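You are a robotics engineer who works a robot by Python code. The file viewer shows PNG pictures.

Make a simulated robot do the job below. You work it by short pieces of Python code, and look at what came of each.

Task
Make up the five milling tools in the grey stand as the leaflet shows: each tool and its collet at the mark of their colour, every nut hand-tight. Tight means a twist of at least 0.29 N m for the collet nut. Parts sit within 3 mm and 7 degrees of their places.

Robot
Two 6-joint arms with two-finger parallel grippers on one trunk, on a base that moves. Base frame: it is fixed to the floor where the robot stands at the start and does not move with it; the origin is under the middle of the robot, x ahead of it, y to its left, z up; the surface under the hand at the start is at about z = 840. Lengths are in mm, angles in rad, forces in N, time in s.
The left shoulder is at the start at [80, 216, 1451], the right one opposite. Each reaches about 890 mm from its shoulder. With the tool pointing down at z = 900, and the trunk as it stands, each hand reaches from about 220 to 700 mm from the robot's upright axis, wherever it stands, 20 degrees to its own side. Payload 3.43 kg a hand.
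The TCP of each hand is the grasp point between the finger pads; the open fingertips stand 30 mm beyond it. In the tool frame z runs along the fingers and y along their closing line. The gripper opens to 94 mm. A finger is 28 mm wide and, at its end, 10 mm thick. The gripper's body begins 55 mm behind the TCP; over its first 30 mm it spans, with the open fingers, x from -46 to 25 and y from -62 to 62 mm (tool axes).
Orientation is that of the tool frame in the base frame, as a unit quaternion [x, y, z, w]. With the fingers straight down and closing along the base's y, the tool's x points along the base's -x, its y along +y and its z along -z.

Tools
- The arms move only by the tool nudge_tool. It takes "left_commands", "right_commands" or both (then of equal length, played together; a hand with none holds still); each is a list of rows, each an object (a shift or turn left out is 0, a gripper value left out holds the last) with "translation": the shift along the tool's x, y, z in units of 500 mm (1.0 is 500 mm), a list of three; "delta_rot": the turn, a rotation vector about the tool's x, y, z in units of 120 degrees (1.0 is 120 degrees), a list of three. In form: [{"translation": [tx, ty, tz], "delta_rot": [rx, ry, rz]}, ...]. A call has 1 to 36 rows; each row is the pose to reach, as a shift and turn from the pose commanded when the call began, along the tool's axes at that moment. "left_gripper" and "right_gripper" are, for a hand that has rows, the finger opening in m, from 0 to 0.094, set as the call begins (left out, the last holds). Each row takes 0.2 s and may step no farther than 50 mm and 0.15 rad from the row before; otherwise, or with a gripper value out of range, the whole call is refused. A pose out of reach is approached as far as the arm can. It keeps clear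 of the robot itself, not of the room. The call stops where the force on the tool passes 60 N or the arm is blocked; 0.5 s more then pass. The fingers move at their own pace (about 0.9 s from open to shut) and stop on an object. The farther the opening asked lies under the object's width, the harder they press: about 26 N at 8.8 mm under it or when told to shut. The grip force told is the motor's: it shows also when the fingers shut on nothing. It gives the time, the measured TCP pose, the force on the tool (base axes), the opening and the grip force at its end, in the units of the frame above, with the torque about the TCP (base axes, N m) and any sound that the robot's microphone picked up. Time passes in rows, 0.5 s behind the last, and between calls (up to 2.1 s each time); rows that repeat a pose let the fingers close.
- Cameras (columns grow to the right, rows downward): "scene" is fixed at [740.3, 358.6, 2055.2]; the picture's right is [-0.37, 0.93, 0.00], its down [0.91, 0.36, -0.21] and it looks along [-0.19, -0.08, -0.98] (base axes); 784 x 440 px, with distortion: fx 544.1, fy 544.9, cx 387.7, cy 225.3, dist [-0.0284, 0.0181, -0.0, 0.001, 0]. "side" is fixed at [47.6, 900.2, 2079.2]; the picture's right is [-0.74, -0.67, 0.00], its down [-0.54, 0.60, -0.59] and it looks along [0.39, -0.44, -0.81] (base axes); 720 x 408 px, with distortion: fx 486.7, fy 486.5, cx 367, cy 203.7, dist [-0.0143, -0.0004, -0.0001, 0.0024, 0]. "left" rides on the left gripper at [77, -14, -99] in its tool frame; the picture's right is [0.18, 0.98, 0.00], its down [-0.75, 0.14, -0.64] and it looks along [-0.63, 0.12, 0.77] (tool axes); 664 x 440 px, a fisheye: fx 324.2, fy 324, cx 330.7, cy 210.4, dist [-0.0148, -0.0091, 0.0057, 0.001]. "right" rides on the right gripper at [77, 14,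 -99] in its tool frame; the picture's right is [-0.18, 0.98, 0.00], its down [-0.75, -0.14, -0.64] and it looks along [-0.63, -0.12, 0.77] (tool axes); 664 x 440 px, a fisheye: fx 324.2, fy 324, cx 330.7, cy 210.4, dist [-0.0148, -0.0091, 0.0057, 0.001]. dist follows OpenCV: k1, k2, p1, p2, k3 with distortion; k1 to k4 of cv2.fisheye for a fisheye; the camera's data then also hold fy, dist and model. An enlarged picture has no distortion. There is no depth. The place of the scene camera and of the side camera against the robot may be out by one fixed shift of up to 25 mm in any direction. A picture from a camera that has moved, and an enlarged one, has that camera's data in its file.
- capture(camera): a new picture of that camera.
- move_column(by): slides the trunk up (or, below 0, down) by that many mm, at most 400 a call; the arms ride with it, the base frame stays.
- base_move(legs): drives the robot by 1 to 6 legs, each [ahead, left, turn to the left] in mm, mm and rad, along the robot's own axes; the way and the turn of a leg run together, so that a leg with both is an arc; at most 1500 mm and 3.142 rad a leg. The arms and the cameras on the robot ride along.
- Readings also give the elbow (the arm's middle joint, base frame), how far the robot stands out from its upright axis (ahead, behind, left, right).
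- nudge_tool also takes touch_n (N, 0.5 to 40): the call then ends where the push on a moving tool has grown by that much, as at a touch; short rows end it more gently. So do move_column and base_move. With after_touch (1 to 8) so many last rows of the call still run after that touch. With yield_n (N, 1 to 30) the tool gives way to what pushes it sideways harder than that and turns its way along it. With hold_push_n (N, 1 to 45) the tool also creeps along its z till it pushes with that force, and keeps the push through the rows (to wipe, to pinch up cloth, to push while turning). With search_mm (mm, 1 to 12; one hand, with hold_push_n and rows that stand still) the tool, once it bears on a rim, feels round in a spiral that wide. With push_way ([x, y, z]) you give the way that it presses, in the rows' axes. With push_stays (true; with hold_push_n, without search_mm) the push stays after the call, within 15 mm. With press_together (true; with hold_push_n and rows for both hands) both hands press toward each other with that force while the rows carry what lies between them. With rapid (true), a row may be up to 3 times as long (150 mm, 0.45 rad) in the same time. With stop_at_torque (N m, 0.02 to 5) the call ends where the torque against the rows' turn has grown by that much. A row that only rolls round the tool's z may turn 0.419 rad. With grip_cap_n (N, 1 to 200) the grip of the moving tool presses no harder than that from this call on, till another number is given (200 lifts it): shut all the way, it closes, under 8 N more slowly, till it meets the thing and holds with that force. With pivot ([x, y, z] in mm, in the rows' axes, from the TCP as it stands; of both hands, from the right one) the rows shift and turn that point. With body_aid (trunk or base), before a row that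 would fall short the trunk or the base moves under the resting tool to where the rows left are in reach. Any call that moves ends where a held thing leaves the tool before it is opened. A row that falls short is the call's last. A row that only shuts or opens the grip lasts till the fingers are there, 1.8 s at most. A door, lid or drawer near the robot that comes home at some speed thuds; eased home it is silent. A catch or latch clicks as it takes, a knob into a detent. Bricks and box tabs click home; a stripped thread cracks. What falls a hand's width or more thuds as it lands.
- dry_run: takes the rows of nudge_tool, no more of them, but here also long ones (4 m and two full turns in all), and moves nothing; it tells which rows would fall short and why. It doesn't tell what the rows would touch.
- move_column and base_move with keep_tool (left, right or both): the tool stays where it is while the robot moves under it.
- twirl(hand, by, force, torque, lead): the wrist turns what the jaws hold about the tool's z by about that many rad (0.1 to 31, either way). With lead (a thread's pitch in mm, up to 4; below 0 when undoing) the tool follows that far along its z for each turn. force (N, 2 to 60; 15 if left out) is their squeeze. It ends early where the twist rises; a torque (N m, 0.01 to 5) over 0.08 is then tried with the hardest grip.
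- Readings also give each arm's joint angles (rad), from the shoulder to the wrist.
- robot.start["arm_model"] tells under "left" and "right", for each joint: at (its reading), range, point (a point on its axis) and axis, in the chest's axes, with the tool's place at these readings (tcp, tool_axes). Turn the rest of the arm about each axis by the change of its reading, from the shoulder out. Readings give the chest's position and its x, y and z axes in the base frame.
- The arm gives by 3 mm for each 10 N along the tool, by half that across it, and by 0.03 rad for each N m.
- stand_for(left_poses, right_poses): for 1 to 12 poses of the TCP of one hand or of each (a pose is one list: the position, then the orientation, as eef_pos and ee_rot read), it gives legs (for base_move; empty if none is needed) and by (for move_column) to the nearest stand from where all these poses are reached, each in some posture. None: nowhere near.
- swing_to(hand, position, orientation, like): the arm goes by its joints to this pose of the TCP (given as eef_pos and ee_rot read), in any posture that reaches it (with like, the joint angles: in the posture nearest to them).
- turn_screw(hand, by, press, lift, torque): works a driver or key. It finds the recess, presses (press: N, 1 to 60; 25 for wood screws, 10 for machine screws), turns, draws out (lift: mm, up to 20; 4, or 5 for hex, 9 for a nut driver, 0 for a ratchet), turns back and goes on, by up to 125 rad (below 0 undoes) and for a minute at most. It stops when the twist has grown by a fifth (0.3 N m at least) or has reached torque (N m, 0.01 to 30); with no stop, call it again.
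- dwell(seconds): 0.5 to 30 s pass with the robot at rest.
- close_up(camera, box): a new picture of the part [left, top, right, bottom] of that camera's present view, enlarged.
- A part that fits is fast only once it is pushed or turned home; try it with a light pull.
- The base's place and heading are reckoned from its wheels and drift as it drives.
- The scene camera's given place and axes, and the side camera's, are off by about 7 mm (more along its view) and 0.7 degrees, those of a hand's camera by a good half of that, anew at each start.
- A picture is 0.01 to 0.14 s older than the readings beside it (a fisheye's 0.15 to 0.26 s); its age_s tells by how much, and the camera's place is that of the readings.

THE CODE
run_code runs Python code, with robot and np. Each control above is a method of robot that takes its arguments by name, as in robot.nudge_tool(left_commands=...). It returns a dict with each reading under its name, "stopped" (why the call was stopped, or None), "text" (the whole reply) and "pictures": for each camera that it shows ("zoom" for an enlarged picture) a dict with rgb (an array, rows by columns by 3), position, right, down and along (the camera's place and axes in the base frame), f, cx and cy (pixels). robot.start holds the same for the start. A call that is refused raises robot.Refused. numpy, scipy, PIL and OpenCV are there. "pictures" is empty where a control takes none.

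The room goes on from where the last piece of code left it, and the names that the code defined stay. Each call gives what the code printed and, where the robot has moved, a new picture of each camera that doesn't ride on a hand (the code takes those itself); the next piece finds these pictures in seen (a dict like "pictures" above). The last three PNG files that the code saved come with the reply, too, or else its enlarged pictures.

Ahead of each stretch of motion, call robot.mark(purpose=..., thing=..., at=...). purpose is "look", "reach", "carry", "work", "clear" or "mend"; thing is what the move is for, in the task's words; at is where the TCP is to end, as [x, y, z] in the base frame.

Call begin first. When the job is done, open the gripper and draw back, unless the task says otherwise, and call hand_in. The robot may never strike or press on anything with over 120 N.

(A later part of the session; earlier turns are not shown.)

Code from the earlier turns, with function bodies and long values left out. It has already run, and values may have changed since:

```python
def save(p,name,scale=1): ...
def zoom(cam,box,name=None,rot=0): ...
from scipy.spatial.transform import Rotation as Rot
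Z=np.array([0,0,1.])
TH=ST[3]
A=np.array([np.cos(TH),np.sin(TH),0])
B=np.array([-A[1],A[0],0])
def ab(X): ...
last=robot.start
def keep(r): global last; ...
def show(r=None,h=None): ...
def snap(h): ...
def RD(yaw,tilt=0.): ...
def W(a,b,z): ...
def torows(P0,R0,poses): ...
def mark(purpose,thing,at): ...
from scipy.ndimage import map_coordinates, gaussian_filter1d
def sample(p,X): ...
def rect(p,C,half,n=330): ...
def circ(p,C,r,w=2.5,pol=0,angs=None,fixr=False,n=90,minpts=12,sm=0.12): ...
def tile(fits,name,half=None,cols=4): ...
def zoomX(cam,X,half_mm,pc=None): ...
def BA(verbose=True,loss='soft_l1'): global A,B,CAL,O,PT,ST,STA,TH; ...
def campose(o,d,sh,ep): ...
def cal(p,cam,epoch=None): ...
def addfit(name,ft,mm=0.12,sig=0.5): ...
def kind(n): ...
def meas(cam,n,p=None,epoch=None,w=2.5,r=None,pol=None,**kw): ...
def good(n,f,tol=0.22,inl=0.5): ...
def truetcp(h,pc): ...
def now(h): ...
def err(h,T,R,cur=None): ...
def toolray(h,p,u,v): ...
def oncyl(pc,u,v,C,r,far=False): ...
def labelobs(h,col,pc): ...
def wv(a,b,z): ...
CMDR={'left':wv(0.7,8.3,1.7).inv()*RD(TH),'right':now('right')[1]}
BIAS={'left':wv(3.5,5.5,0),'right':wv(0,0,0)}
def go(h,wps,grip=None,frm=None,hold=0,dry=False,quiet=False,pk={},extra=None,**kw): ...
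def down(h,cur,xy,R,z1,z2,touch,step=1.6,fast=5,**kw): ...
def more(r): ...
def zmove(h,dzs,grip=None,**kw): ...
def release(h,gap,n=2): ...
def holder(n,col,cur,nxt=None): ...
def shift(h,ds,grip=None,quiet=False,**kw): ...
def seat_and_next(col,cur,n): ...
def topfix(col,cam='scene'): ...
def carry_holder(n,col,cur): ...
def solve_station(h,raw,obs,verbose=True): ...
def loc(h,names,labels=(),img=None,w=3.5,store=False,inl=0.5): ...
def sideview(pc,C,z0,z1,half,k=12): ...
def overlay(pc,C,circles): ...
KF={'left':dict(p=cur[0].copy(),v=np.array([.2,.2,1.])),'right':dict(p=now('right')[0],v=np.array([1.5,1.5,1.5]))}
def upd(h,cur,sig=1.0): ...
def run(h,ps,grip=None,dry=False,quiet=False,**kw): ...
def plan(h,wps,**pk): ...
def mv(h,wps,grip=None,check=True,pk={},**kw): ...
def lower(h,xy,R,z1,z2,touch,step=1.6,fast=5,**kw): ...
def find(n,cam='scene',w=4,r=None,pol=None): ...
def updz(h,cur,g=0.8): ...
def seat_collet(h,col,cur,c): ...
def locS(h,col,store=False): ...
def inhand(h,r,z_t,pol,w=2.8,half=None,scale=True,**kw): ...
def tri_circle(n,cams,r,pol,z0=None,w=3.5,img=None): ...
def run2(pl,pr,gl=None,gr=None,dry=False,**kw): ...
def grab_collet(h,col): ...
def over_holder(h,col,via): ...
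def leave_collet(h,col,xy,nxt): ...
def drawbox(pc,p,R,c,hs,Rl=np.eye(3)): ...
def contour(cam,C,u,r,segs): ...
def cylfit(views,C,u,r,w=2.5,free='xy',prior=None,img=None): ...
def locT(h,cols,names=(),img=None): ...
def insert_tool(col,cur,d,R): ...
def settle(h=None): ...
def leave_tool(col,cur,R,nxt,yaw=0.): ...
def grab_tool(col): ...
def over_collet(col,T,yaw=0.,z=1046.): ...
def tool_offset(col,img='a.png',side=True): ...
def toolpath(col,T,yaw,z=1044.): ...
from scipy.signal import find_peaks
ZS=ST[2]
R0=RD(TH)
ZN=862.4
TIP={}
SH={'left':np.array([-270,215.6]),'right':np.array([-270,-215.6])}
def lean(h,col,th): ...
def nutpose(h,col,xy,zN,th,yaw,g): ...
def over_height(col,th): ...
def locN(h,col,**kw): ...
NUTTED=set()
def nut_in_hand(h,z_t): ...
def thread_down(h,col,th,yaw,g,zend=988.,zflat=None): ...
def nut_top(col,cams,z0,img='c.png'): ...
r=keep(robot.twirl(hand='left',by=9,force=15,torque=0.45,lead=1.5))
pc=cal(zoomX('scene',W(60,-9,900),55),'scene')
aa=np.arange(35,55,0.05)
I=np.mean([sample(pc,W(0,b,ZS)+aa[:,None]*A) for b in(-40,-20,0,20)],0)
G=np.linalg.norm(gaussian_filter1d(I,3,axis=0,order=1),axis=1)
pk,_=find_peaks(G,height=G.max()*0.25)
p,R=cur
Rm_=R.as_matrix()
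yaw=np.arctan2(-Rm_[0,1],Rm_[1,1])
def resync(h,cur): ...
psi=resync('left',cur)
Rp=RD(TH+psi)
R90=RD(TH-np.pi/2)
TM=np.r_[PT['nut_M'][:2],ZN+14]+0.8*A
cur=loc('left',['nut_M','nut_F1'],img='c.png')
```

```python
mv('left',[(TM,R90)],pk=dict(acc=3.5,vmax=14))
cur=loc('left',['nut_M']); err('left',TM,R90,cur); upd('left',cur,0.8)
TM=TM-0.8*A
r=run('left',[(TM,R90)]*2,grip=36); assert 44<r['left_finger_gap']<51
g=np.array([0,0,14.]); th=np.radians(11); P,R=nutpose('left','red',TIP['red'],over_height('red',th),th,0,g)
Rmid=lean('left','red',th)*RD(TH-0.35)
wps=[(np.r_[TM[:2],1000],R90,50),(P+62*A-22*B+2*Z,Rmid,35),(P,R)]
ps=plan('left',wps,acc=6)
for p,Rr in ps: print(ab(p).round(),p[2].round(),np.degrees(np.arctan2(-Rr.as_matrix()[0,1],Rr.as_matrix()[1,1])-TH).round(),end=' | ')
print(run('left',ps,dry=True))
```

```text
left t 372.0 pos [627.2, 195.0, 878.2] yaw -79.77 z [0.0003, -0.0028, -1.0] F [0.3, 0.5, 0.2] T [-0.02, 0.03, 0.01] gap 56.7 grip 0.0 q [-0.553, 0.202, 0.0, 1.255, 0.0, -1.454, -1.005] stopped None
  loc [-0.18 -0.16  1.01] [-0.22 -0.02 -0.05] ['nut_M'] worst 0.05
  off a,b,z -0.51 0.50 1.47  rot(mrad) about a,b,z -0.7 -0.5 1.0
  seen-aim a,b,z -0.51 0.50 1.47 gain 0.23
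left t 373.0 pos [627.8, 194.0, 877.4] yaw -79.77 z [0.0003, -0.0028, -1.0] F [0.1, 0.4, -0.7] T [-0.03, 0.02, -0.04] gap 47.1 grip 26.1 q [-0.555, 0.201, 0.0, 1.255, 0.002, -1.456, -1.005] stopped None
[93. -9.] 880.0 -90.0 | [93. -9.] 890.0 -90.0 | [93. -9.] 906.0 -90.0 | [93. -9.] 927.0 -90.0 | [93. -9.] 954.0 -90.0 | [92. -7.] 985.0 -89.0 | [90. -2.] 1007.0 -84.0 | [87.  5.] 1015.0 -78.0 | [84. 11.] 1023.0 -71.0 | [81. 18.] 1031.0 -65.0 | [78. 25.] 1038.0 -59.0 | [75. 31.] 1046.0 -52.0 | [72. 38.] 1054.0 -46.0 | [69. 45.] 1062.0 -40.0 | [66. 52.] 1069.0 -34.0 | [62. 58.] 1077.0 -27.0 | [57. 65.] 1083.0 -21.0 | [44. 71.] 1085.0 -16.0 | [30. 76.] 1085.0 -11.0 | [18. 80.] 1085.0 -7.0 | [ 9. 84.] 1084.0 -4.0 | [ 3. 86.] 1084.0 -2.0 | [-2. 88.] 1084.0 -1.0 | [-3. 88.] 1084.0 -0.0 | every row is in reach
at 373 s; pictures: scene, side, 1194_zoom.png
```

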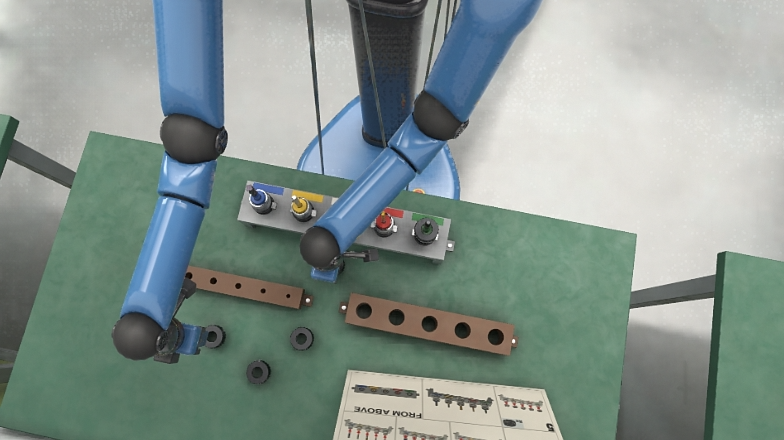

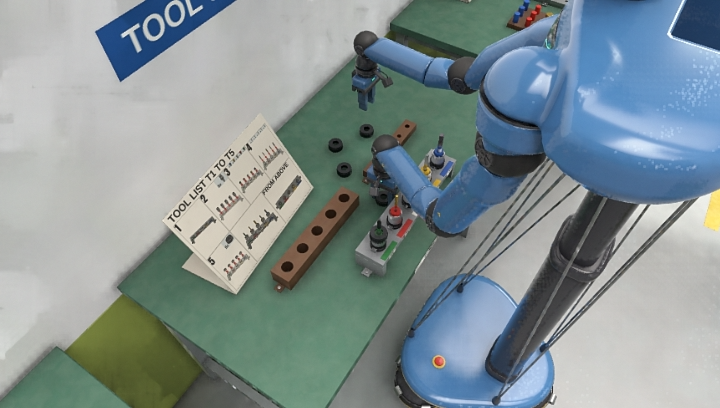

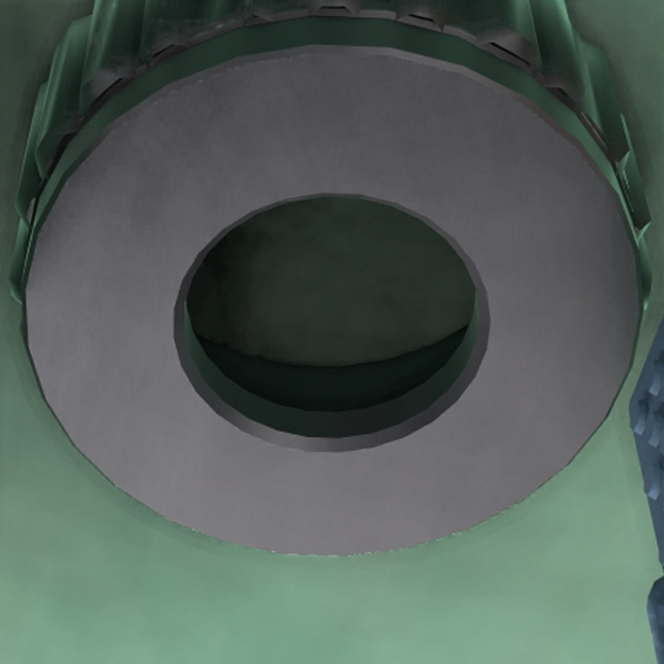

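```python
def nut_offset(h,z_t):
    c,f=nut_in_hand(h,z_t); ok=f['inl']>0.5 and abs(f['r']-11.9)<0.3
    return (np.array([c[0],c[1],z_t]) if ok else np.array([0,0,z_t])),f
def set_nut(h,col,cur,g,yaw=0.):
    R=RD(TH+yaw); KF[h]['p'][:2]=0.5*(KF[h]['p'][:2]+cur[0][:2])
    xy=PT['top_'+col]-R.apply([g[0],g[1],0]); zt=981.1+g[2]
    lower(h,xy,R,zt+8,zt-8,6,step=1.3)
    cur=locN(h,col); err(h,np.r_[xy[:2],zt],R,cur); upd(h,cur,0.45); print('nut top',cur[0][2]-g[2])
    zoom(h,[245,70,425,260],'a.png'); save(zoomX('side',PT['ctop_'+col],50),'b.png')
    return cur,xy
mark('carry','nut onto the red tool',[*PT['top_red'][:2],995])
r=run('left',ps); assert r['stopped'] is None; settle()
cur=locN('left','red'); err('left',P,R,cur); upd('left',cur,0.5)
g,f=nut_offset('left',14.7)
assert np.linalg.norm((cur[0]-P)[:2])<4.5
cur,(P,R)=thread_down('left','red',th,0,g)
g,f=nut_offset('left',14.7); tile([('n',f)],'c.png')
cur,xy=set_nut('left','red',cur,g)
```

```text
left t 378.0 pos [516.2, 272.1, 1084.4] yaw 9.39 z [0.1823, -0.0523, -0.9819] F [-0.6, 0.3, -0.5] T [0.02, 0.01, -0.01] gap 47.1 grip 25.7 q [-0.452, -0.197, 0.0, 2.354, -0.003, -1.965, 0.457] stopped None
  loc [ 0.49 -0.62 -0.08] [-0.43 -0.19 -0.36] ['lab_green', 'top_red', 'top_white'] worst 0.19
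  off a,b,z 0.19 0.92 0.59  rot(mrad) about a,b,z -2.8 -2.0 -2.4
  seen-aim a,b,z 0.19 0.92 0.59 gain 0.60
  nut in hand [-0.4  -0.08 14.7 ] r 11.92 0.76 by size [-0.42 -0.08 14.73]
left t 381.3 pos [517.5, 272.6, 1002.6] yaw 9.87 z [0.0005, -0.006, -1.0] F [0.1, -0.8, -0.3] T [0.01, 0.0, 0.0] gap 47.1 grip 26.6 q [-0.447, -0.164, 0.0, 2.066, 0.003, -1.901, 0.457] stopped None
  loc [ 0.06 -0.76 -0.82] [-1.61 -0.03  0.6 ] ['lab_green', 'lab_red', 'lab_white', 'top_white'] worst 0.3
  off a,b,z -0.87 0.34 0.27  rot(mrad) about a,b,z -4.7 -0.9 -1.2
  seen-aim a,b,z -0.87 0.34 0.27 gain 0.48
  nut in hand [-0.41 -0.08 14.7 ] r 11.91 0.7 by size [-0.5  -0.06 14.82]
left t 383.8 pos [517.2, 272.9, 995.1] yaw 9.87 z [0.0005, -0.006, -1.0] F [-0.8, -0.6, -2.5] T [0.07, -0.03, 0.01] gap 47.1 grip 26.0 q [-0.447, -0.166, 0.0, 2.042, 0.003, -1.876, 0.457] stopped stopped in row 8 (left hand): the force on the tool changed by as much as was asked; the commanded pose now lies on the row's line, as far along as the tool got
  loc [-0.02  0.02 -0.41] [-0.78  0.03  0.9 ] ['lab_green', 'lab_red', 'top_white'] worst 0.18
  off a,b,z 0.08 -0.22 -0.70  rot(mrad) about a,b,z -3.6 -0.8 -1.3
  seen-aim a,b,z 0.08 -0.22 -0.00 gain 0.37
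nut top 980.3997337707812
at 384 s; pictures: scene, side, c.png, a.png, b.png
```

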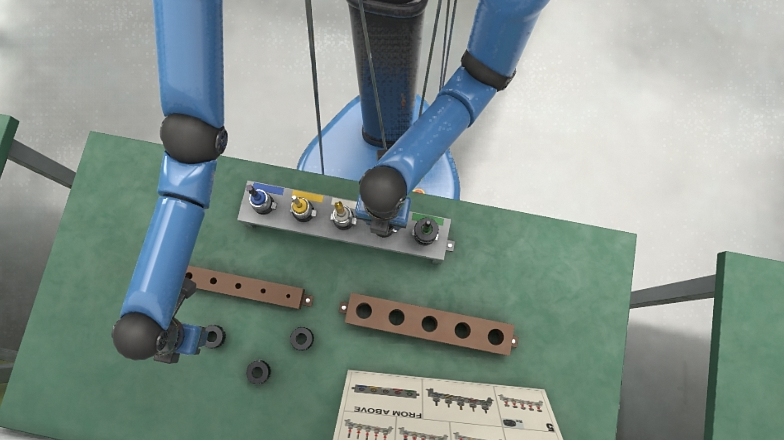

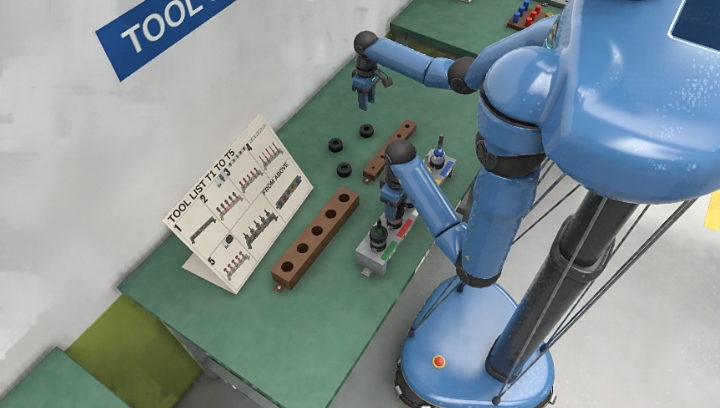

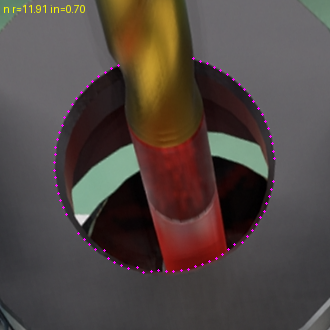

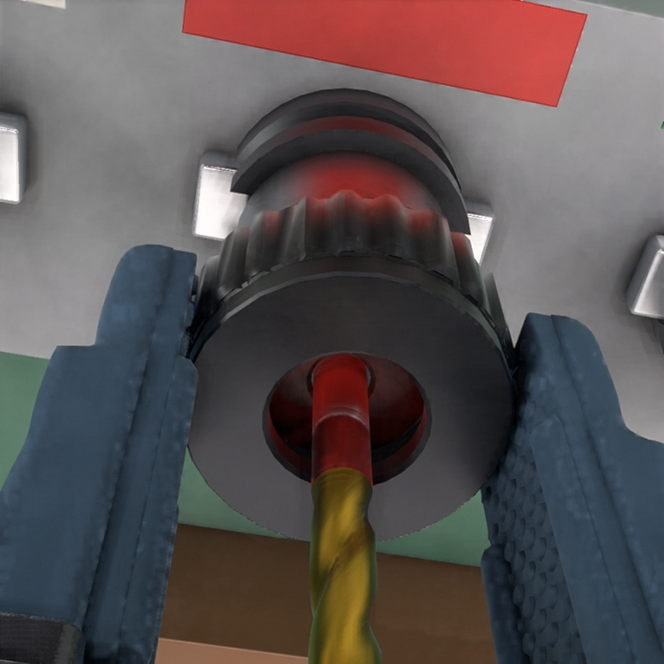

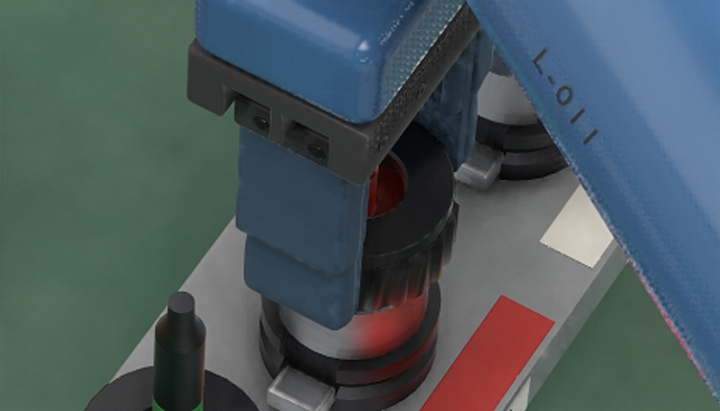

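```python
mark('work','nut on the red holder',np.r_[KF['left']['p'][:2],988.2])
p=KF['left']['p'].copy()
r=run('left',[(p-dz*Z,R0) for dz in (1,2)])
r=keep(robot.twirl(hand='left',by=31,force=15,torque=0.45,lead=1.5))
show(r,'left'); more(r)
print(nut_top('red',['scene','side'],977))
```

```text
left t 384.6 pos [517.2, 272.9, 995.1] yaw 9.87 z [0.0005, -0.006, -1.0] F [-2.4, 0.3, 5.2] T [0.06, 0.1, 0.01] gap 47.1 grip 25.4 q [-0.447, -0.162, 0.0, 2.039, 0.003, -1.874, 0.457] stopped None
left t 449.0 pos [519.8, 272.6, 991.1] yaw -159.85 z [0.0007, -0.0039, -1.0] F [0.6, -0.5, -0.7] T [0.01, -0.02, -0.02] gap 71.2 grip 0.1 q [-0.449, -0.166, 0.0, 2.03, 0.003, -1.862, -2.506] stopped None
  >> ['fingers rolled: 18.675', 'strokes: 7']
  scene: nut top z 974.99 across 0.23 r 11.89 inl 0.35
  scene: nut top z 970.35 across -0.76 r 23.41 inl 0.50
  side: nut top z 977.22 across -0.05 r 11.90 inl 0.38
  side: nut top z 975.36 across 0.76 r 22.42 inl 0.40
None
at 449 s; pictures: scene, side, c.png
```

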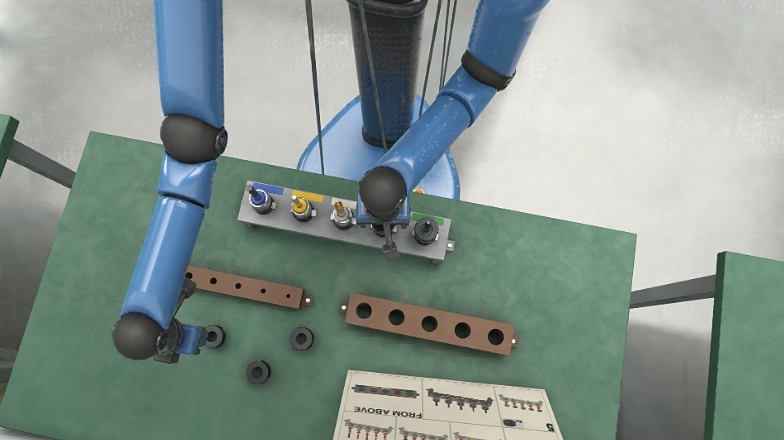

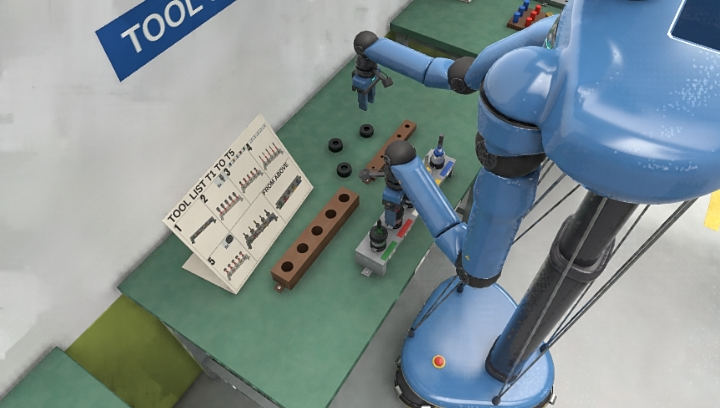

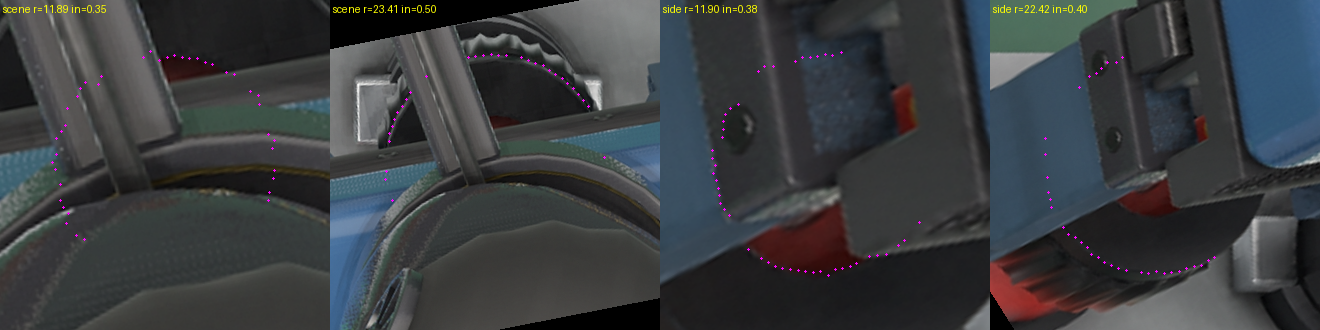

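```python
r=keep(robot.twirl(hand='left',by=15,force=15,torque=0.45,lead=1.5))
show(r,'left'); more(r)
print(r['text'])
```

```text
left t 509.9 pos [519.4, 271.5, 990.5] yaw -33.97 z [0.0111, -0.0117, -0.9999] F [0.8, -1.1, -0.3] T [-0.03, 0.0, 0.0] gap 71.6 grip 0.0 q [-0.443, -0.171, 0.0, 2.03, 0.009, -1.843, -0.312] stopped the twist at the wrist rose to the torque asked for
  >> ['fingers rolled: 10.228', 'strokes: 6', 'stopped: the twist at the wrist rose to the torque asked for']
t: 509.9
left_eef_pos: [519.4, 271.5, 990.5]
left_ee_rot: [0.292, 0.956, -0.004, 0.007]
left_wrist_force: [0.8, -1.1, -0.3]
left_mean force: [-0.43, -0.08, 0.27]
left_ft_torque: [-0.03, 0.0, 0.0]
left_finger_gap: 71.6
left_grasp_force: 0.0
left_joint angles: [-0.443, -0.171, 0.0, 2.03, 0.009, -1.843, -0.312]
left_elbow: [215.0, 362.1, 1138.8]
right_eef_pos: [865.0, 9.9, 1001.0]
right_ee_rot: [-0.087, 0.996, 0.0, -0.001]
right_wrist_force: [0.0, 0.2, -0.3]
right_mean force: [0.1, 0.18, 0.11]
right_ft_torque: [-0.01, -0.01, 0.02]
right_finger_gap: 31.8
right_grasp_force: 0.0
right_joint angles: [0.017, 0.635, 0.0, 0.965, -0.002, -1.604, -0.026]
right_elbow: [549.3, -36.7, 1234.0]
trunk travel left (down, up): [-835.0, 5.0]
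robot x, y, heading: [196.0, 131.8, 0.167]
stands out: [689.0, 392.0, 378.0, 363.0]
chest position: [194.7, 128.2, 1503.8]
chest axes: [[0.9866, 0.1632, -0.0003], [-0.1632, 0.9866, 0.0], [0.0003, 0.0, 1.0]]
fingers rolled: 10.228
strokes: 6
stopped: the twist at the wrist rose to the torque asked for
at 510 s; pictures: scene, side
```

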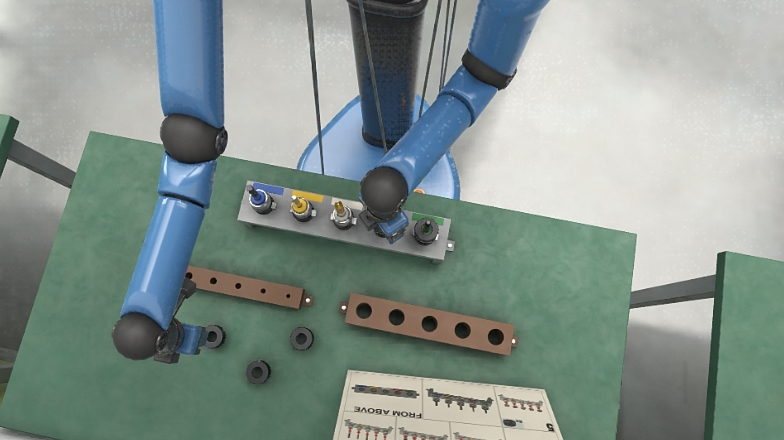

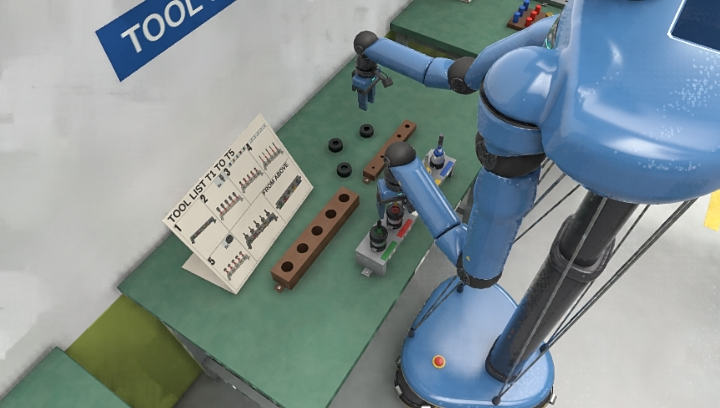

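```python
print(nut_top('red',['side','left'],974))
NUTTED.add('red')
zoom('left',[132,20,532,330],'a.png')
print(BIAS['left'].as_rotvec(),BIAS['right'].as_rotvec())
print({k:(ab(v).round(1),round(v[2],1)) for k,v in PT.items() if k.startswith(('nut','top_'))})
print({k:(ab(v).round(1),round(v[2],1)) for k,v in TIP.items()})
```

```text
side: nut top z 975.12 across -0.07 r 11.89 inl 0.68
  side: nut top z 970.23 across -0.09 r 23.30 inl 0.64
  left: nut top z 976.66 across -0.13 r 11.94 inl 0.77
  left: nut top z 976.29 across -0.19 r 23.42 inl 0.48
975.1204844061627
[0. 0. 0.] [0. 0. 0.]
{'nut_F1': (array([262.6, -41.1]), np.float64(862.5)), 'nut_F2': (array([ 348.8, -116.9]), np.float64(862.4)), 'nut_F3': (array([ 295.9, -230.9]), np.float64(862.4)), 'nut_L': (array([ 48. , 437.5]), np.float64(862.4)), 'nut_M': (array([93. , -8.6]), np.float64(862.4)), 'top_blue': (array([   0.5, -176.6]), np.float64(961.3)), 'top_yellow': (array([  0.2, -87.9]), np.float64(961.3)), 'top_white': (array([0.1, 0.3]), np.float64(961.3)), 'top_red': (array([-0.7, 87.9]), np.float64(961.3)), 'top_green': (array([  0. , 176.1]), np.float64(961.3))}
{'green': (array([ -0.6, 174.5]), np.float64(1033.7)), 'red': (array([-0.7, 86.9]), np.float64(1038.8)), 'white': (array([-0.2, -0.1]), np.float64(1044.2)), 'yellow': (array([  0.5, -87.8]), np.float64(1033.5)), 'blue': (array([  -0.4, -176.5]), np.float64(1038.9))}
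at 510 s; pictures: c.png, a.png
```

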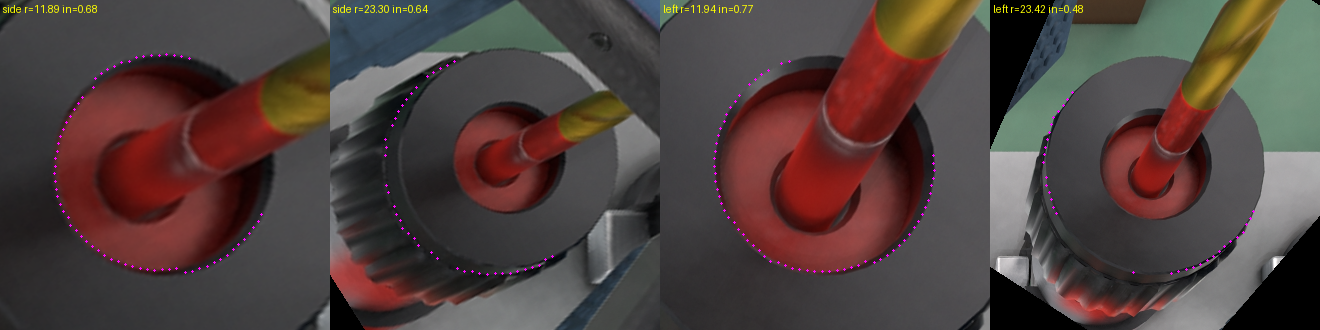

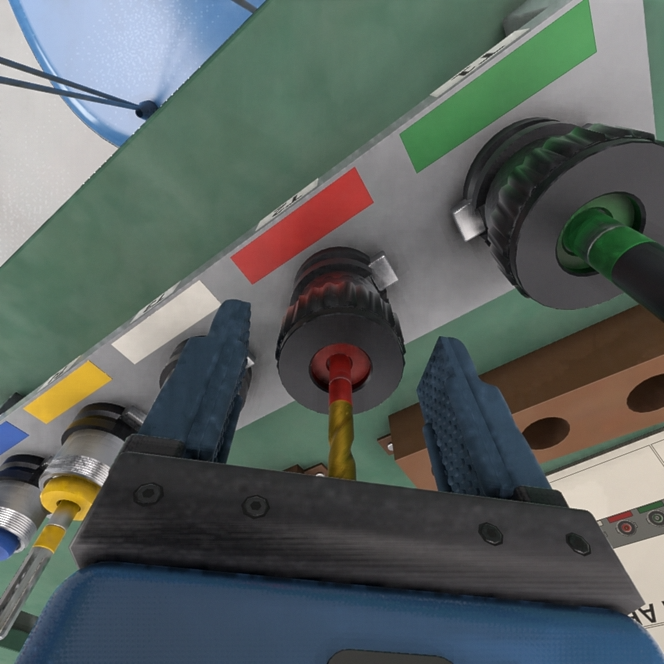

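```python
cur=locN('left','red'); print(cur[0],ab(cur[0]),cur[1].as_rotvec())
print('red',nut_top('red',['left','side'],974.5,img='c.png'))
print('green',nut_top('green',['left','side','scene'],974.5,img='d.png'))
```

```text
no landmarks
[520.09 271.05 989.17] [ 1.21 87.09] [ 0.91  2.99 -0.01]
  left: nut top z 976.63 across -0.12 r 11.90 inl 0.77
  left: nut top z 976.28 across -0.17 r 23.31 inl 0.52
  side: nut top z 975.13 across -0.08 r 11.89 inl 0.68
  side: nut top z 975.08 across -0.01 r 23.73 inl 0.34
red 975.8782012432265
  left: nut top z 974.86 across 1.00 r 11.89 inl 0.75
  left: nut top z 975.19 across 1.03 r 23.12 inl 0.78
  side: nut top z 974.23 across 0.29 r 11.91 inl 0.63
  side: nut top z 974.12 across 0.37 r 23.58 inl 0.62
  scene: nut top z 973.88 across -0.26 r 11.94 inl 0.97
  scene: nut top z 973.91 across -0.26 r 23.00 inl 0.96
green 974.1733944671546
at 510 s; pictures: c.png, d.png
```

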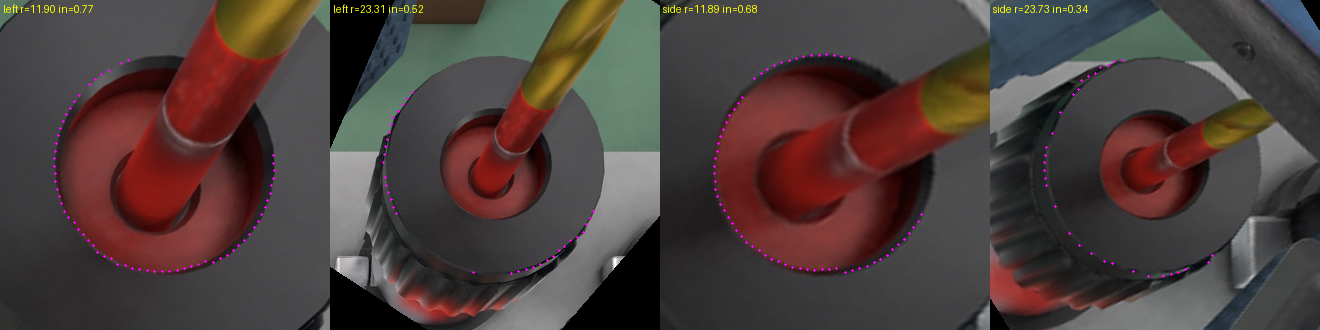

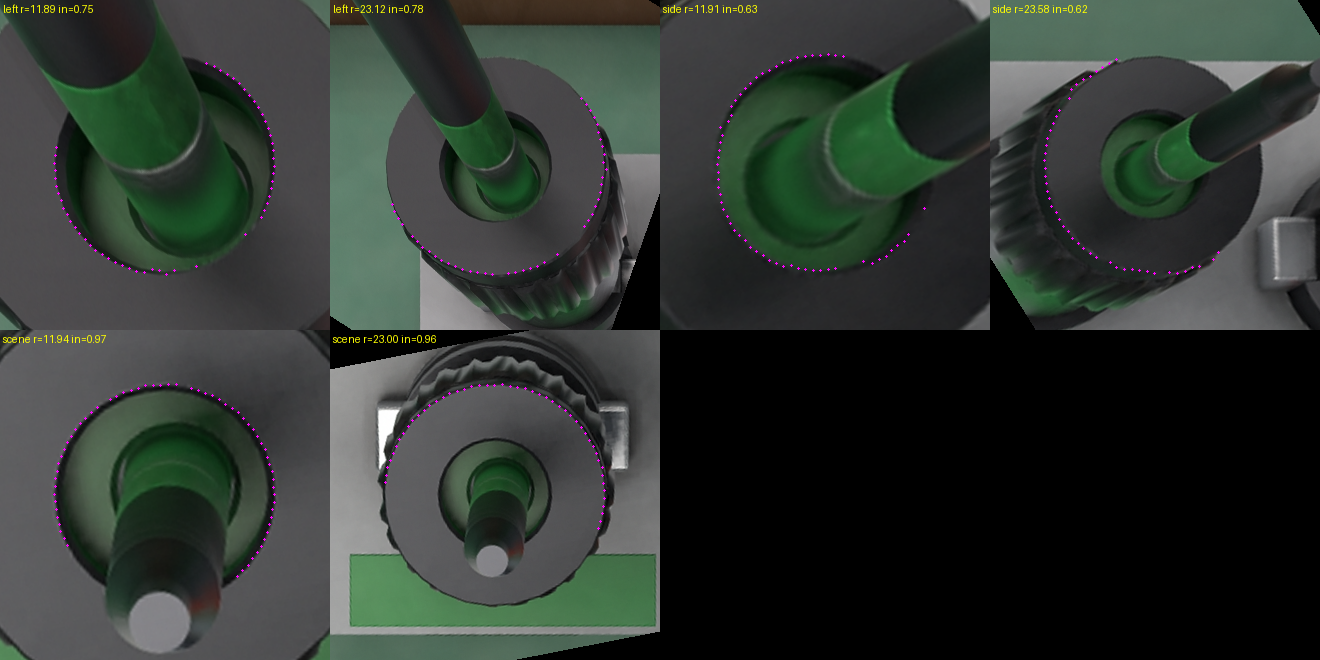

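```python
psi=resync('left',cur); print(np.degrees(psi))
p=KF['left']['p'].copy(); a0,b0=ab(p)
wl=[(p+26*Z,RD(TH+psi*0.85),10),(W(a0+80,b0+2,1026),RD(TH+psi*0.3),30),(W(95,260,1045),R0,60),(W(70,370,1075),R0)]
pl=plan('left',wl,acc=9)
for q,R in pl:
    Rm=R.as_matrix(); print(ab(q).round(0),round(q[2]),round(np.degrees(np.arctan2(-Rm[0,1],Rm[1,1])-TH)))
print(run('left',pl,dry=True))
for n in ['nut_F3','nut_F2','nut_F1']:
    find(n)
    for z in range(925,1060,5):
        t=run('right',[(np.r_[PT[n][:2],z],R0)],dry=True)
        if t.startswith('every row'): print(n,'lowest z',z,'column',876.4-z); break
```

```text
-44.02397390758136
[ 1. 87.] 992 -43
[ 1. 87.] 1000 -41
[ 2. 87.] 1013 -38
[15. 87.] 1017 -33
[34. 88.] 1020 -27
[54. 88.] 1022 -22
[73. 90.] 1025 -16
[ 83. 115.] 1029 -11
[ 86. 152.] 1033 -8
[ 89. 188.] 1037 -6
[ 92. 225.] 1041 -3
[ 91. 263.] 1048 -1
[ 85. 301.] 1056 0
[ 79. 331.] 1064 0
[ 74. 352.] 1070 0
[ 71. 365.] 1074 0
[ 70. 370.] 1075 0
left hand would fall short: row 12, 13, 14, 15, 16, 17 (row 12: joint 5 at its end (1 is at the shoulder); short by 10.0 mm and 0.017 rad; no clear posture reaches the last pose from here; it does with the base -100.0 mm ahead and 0.0 to the left; it does with the tool turned by [0.262, 0.052, 0.0] rad about the base axes; with body_aid the robot looks for a place from which the rows are in reach)
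   nut_F3 scene moved by [0.05 0.15] (np.float64(11.93), 0.78) ok
nut_F3 lowest z 925 column -48.60000000000002
   nut_F2 scene moved by [0.15 0.14] (np.float64(11.93), 1.0) ok
nut_F2 lowest z 1015 column -138.60000000000002
   nut_F1 scene moved by [-0.08 -0.02] (np.float64(11.93), 1.0) ok
nut_F1 lowest z 925 column -48.60000000000002
at 510 s; pictures: scene, side, 1260_zoom.png, 1263_zoom.png, 1284_zoom.png
```

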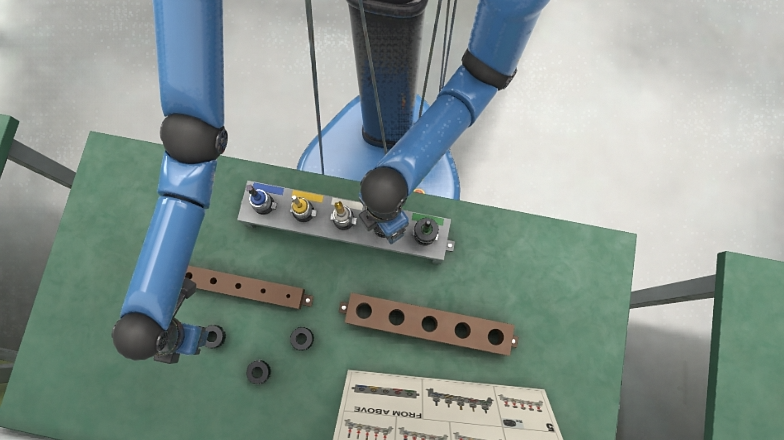

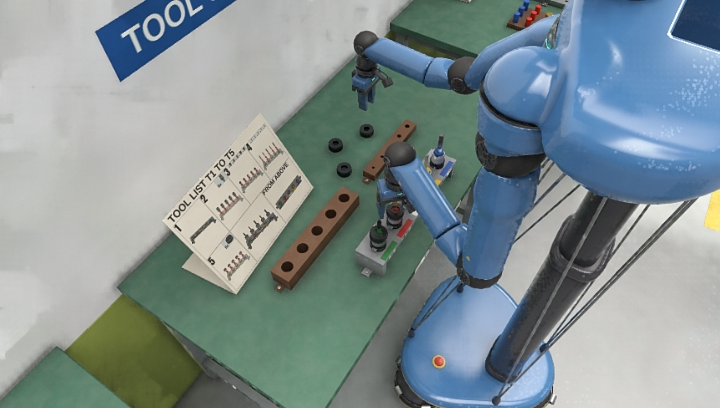

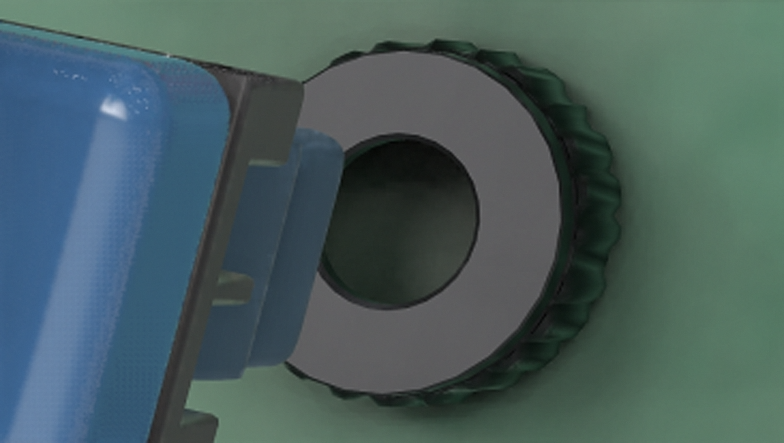

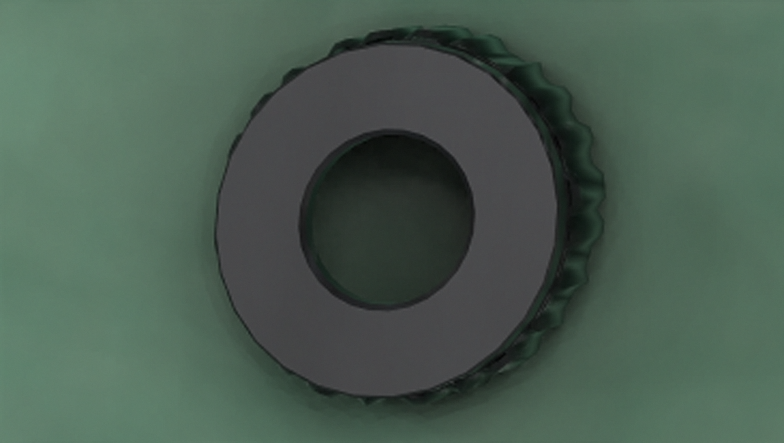

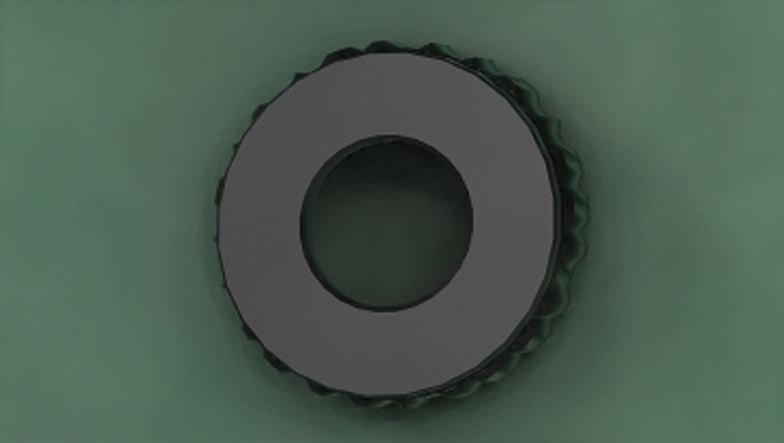

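```python
def leanat(h,a,b,th):
    d=np.array([a,b])-SH[h]; d/=np.linalg.norm(d); out=d[0]*A+d[1]*B
    return Rot.from_rotvec(np.cross(out,Z)*th)
wl=[(p+26*Z,RD(TH+psi*0.85),10),(W(a0+80,b0+2,1024),RD(TH+psi*0.3),30),(W(92,260,1045),leanat('left',92,260,0.12)*R0,60),(W(75,370,1078),leanat('left',75,370,0.30)*R0)]
pl=plan('left',wl,acc=9)
t=run('left',pl,dry=True); print(t)
if t.startswith('every row'):
    mark('clear','nut on the red holder',pl[-1][0])
    r=run('left',pl)
    print(r['left_elbow'])
    print('red',nut_top('red',['scene','side'],974.5,img='c.png'))
```

```text
every row is in reach
left t 513.9 pos [541.8, 564.8, 1074.4] yaw 10.84 z [0.2586, 0.1515, -0.954] F [-0.7, 0.3, -0.8] T [-0.01, 0.02, 0.01] gap 71.6 grip 0.0 q [0.459, -0.056, 0.0, 2.164, 0.03, -1.805, -0.435] stopped None
[253.8, 363.1, 1140.2]
  scene: nut top z 972.27 across -0.73 r 11.93 inl 0.85
  scene: nut top z 972.38 across -0.74 r 22.99 inl 1.00
  side: nut top z 975.21 across -0.06 r 11.87 inl 0.75
  side: nut top z 975.29 across -0.17 r 23.25 inl 0.62
red 973.7958829134293
at 514 s; pictures: scene, side, c.png
```

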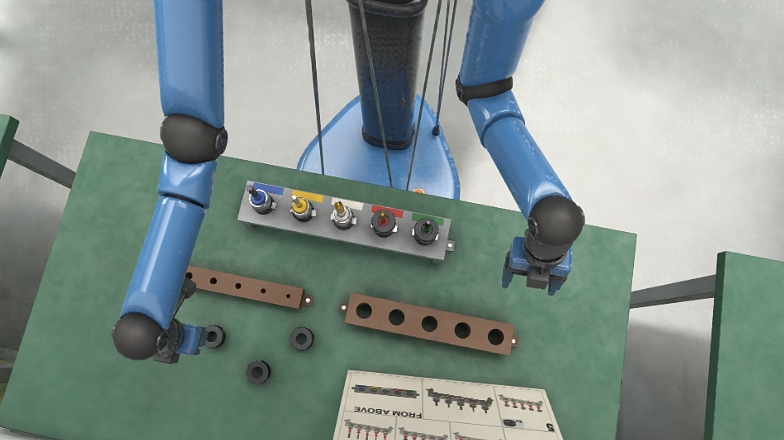

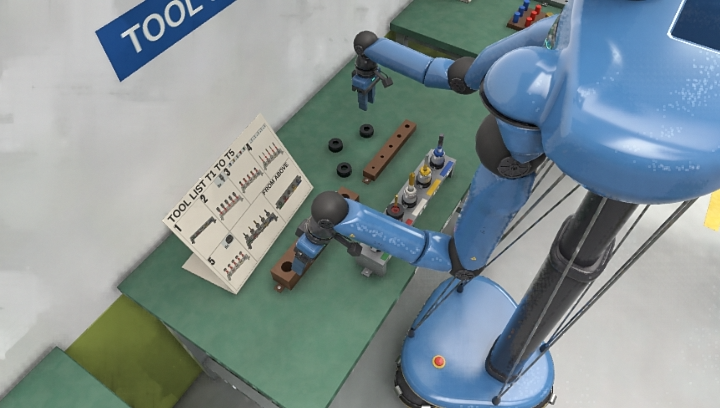

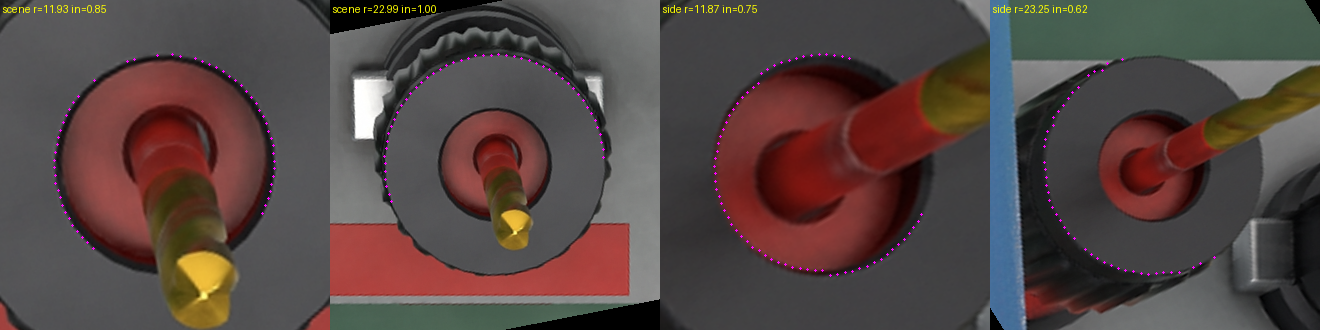

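```python
def nut_tri(col,z0=974.2,cams=('scene','side'),img=None):
    X=np.r_[PT['top_'+col][:2],z0]; M=np.zeros((3,3)); y=np.zeros(3); out=[]; rays=[]
    for cam in cams:
        pc=cal(zoomX(cam,X,32),cam); v=(X-pc['position'])*[1,1,0]; v/=np.linalg.norm(v); an=np.degrees(np.arctan2(-v@B,-v@A))
        f=circ(pc,X,11.92,w=3,pol=0,angs=[(an-130,an+130)]); out.append((cam,f))
        if f is None or f['inl']<0.5: print('  ',cam,'not seen'); continue
        d=f['C']-pc['position']; d/=np.linalg.norm(d); Pm=np.eye(3)-np.outer(d,d); M+=Pm; y+=Pm@pc['position']; rays.append((pc['position'],Pm))
    if img: tile(out,img)
    if len(rays)<2: return None
    C=np.linalg.solve(M,y); print(' ',col,'nut top a,b',(ab(C)-ab(X)).round(2),'z',round(C[2],2),'miss',round(np.linalg.norm(rays[0][1]@(C-rays[0][0])),2)); return C
nut_tri('green'); nut_tri('red')
for n in ['nut_F3','nut_F1']:
    for z in range(880,930,4):
        t=run('right',[(np.r_[PT[n][:2],z],R0)],dry=True)
        if t.startswith('every row'): print(n,'lowest z',z,'column',876.4-z); break
print(ab(KF['right']['p']))
```

```text
side not seen
  red nut top a,b [ 0.49 -0.68] z 974.04 miss 0.09
nut_F3 lowest z 908 column -31.600000000000023
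nut_F1 lowest z 900 column -23.600000000000023
[ 295.86 -230.86]
at 514 s; pictures: scene, side, 1297_zoom.png, 1299_zoom.png, 1301_zoom.png
```

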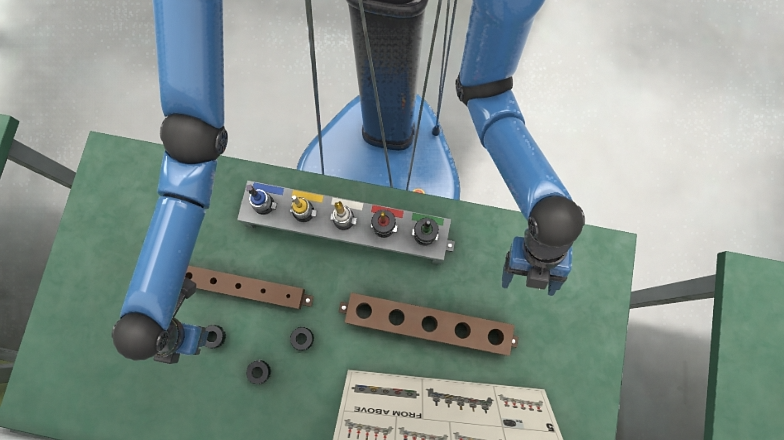

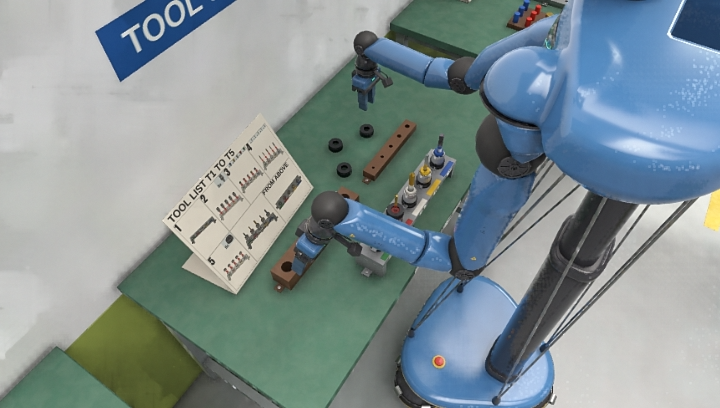

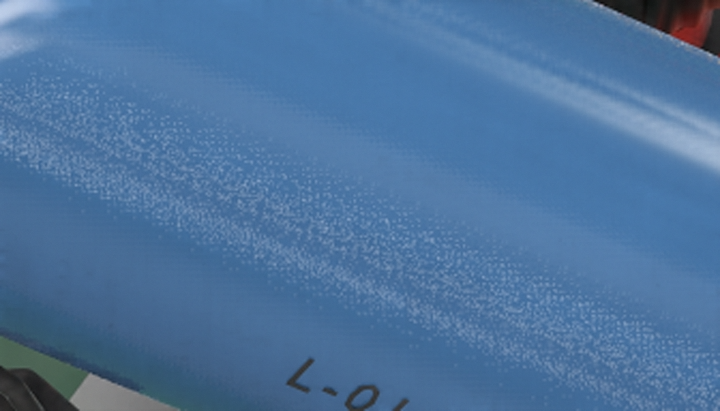

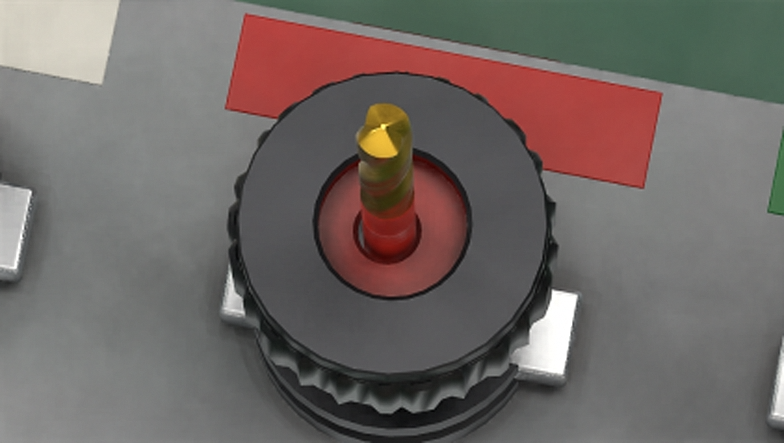

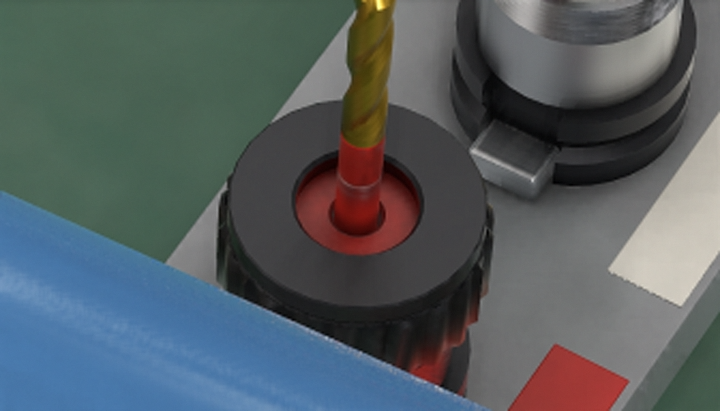

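```python
def column(by):
    r=keep(robot.move_column(by=by))
    for h in KF: KF[h]['p']=KF[h]['p']+by*Z; KF[h]['v']=KF[h]['v']+np.array([0.3,0.3,1.0])
    print('column',by,'stopped',r['stopped'],'chest',r['chest position'],'left',r['left_eef_pos'],'right',r['right_eef_pos'],'elbow r',r['right_elbow']); return r
h='right'; N=PT['nut_F3']; T=np.r_[N[:2],ZN+14]
mark('reach','nut for the blue holder',T)
column(-55)
r=mv(h,[(np.r_[N[:2],906],R0)],grip=68,pk=dict(acc=5))
settle(); cur=loc(h,['nut_F3'],img='c.png'); err(h,np.r_[N[:2],906],R0,cur)
save(snap(h),'a.png')
```

```text
column -55 stopped None chest [193.7, 129.4, 1449.5] left [541.8, 565.3, 1019.9] right [865.1, 9.4, 945.8] elbow r [551.1, -34.0, 1177.6]
right t 516.7 pos [865.9, 10.3, 907.5] yaw 9.98 z [-0.002, -0.0002, -1.0] F [-0.7, -0.3, 0.5] T [-0.01, -0.03, 0.0] gap 67.9 grip 0.1 q [0.016, 0.66, 0.0, 0.798, -0.002, -1.461, -0.026] stopped None
  loc [-0.69 -1.15 -0.99] [-0.33  0.4  -0.2 ] ['nut_F3'] worst 0.11
  off a,b,z -0.11 0.99 0.48  rot(mrad) about a,b,z -1.3 3.2 -1.7
at 517 s; pictures: scene, side, c.png, a.png
```

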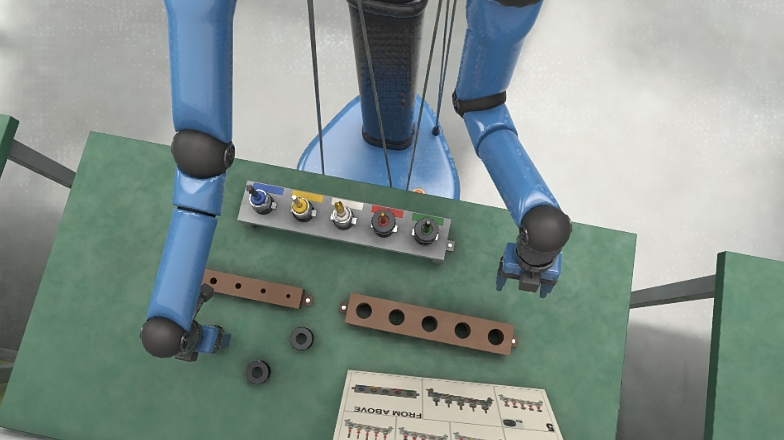

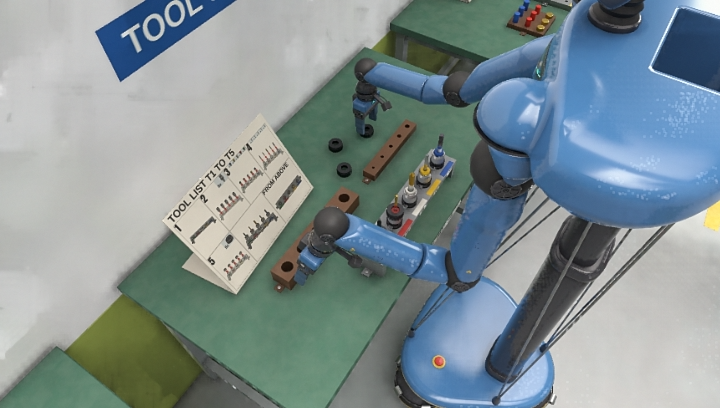

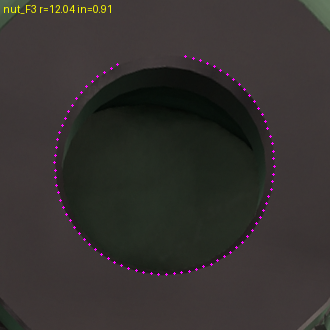

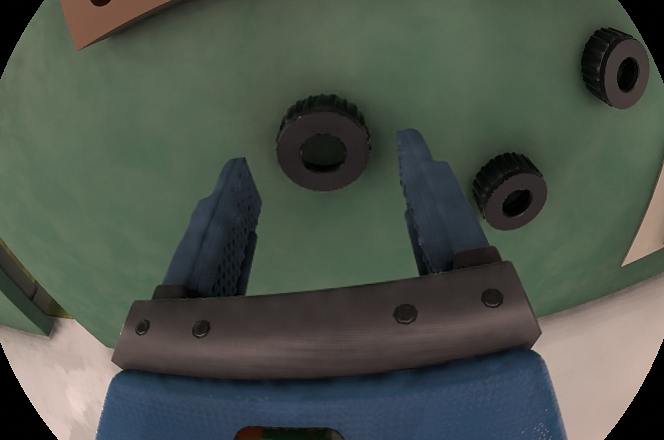

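```python
upd(h,cur,0.6)
r=mv(h,[(T,R0)],pk=dict(acc=4))
r=run(h,[(T,R0)]*2,grip=36)
g,f=nut_offset(h,14.); print(g,f['r'],f['inl'])
save(snap(h),'a.png')
```

```text
seen-aim a,b,z -0.11 0.99 0.48 gain 0.67
right t 518.7 pos [865.7, 10.3, 877.0] yaw 9.98 z [-0.002, -0.0002, -1.0] F [0.1, 0.9, 0.4] T [0.01, 0.01, 0.03] gap 67.9 grip 0.1 q [0.017, 0.714, 0.0, 0.599, -0.002, -1.316, -0.026] stopped None
right t 519.9 pos [865.2, 9.8, 876.9] yaw 9.98 z [-0.004, -0.0003, -1.0] F [-0.5, -0.5, 1.5] T [-0.01, 0.0, -0.03] gap 47.1 grip 25.9 q [0.017, 0.712, 0.0, 0.604, -0.003, -1.319, -0.026] stopped None
  nut in hand [-1.35 -0.08 14.  ] r 12.03 0.96 by size [-0.64  0.07 13.02]
[-1.35 -0.08 14.  ] 12.026298173006781 0.9555555555555556
at 520 s; pictures: scene, side, a.png
```

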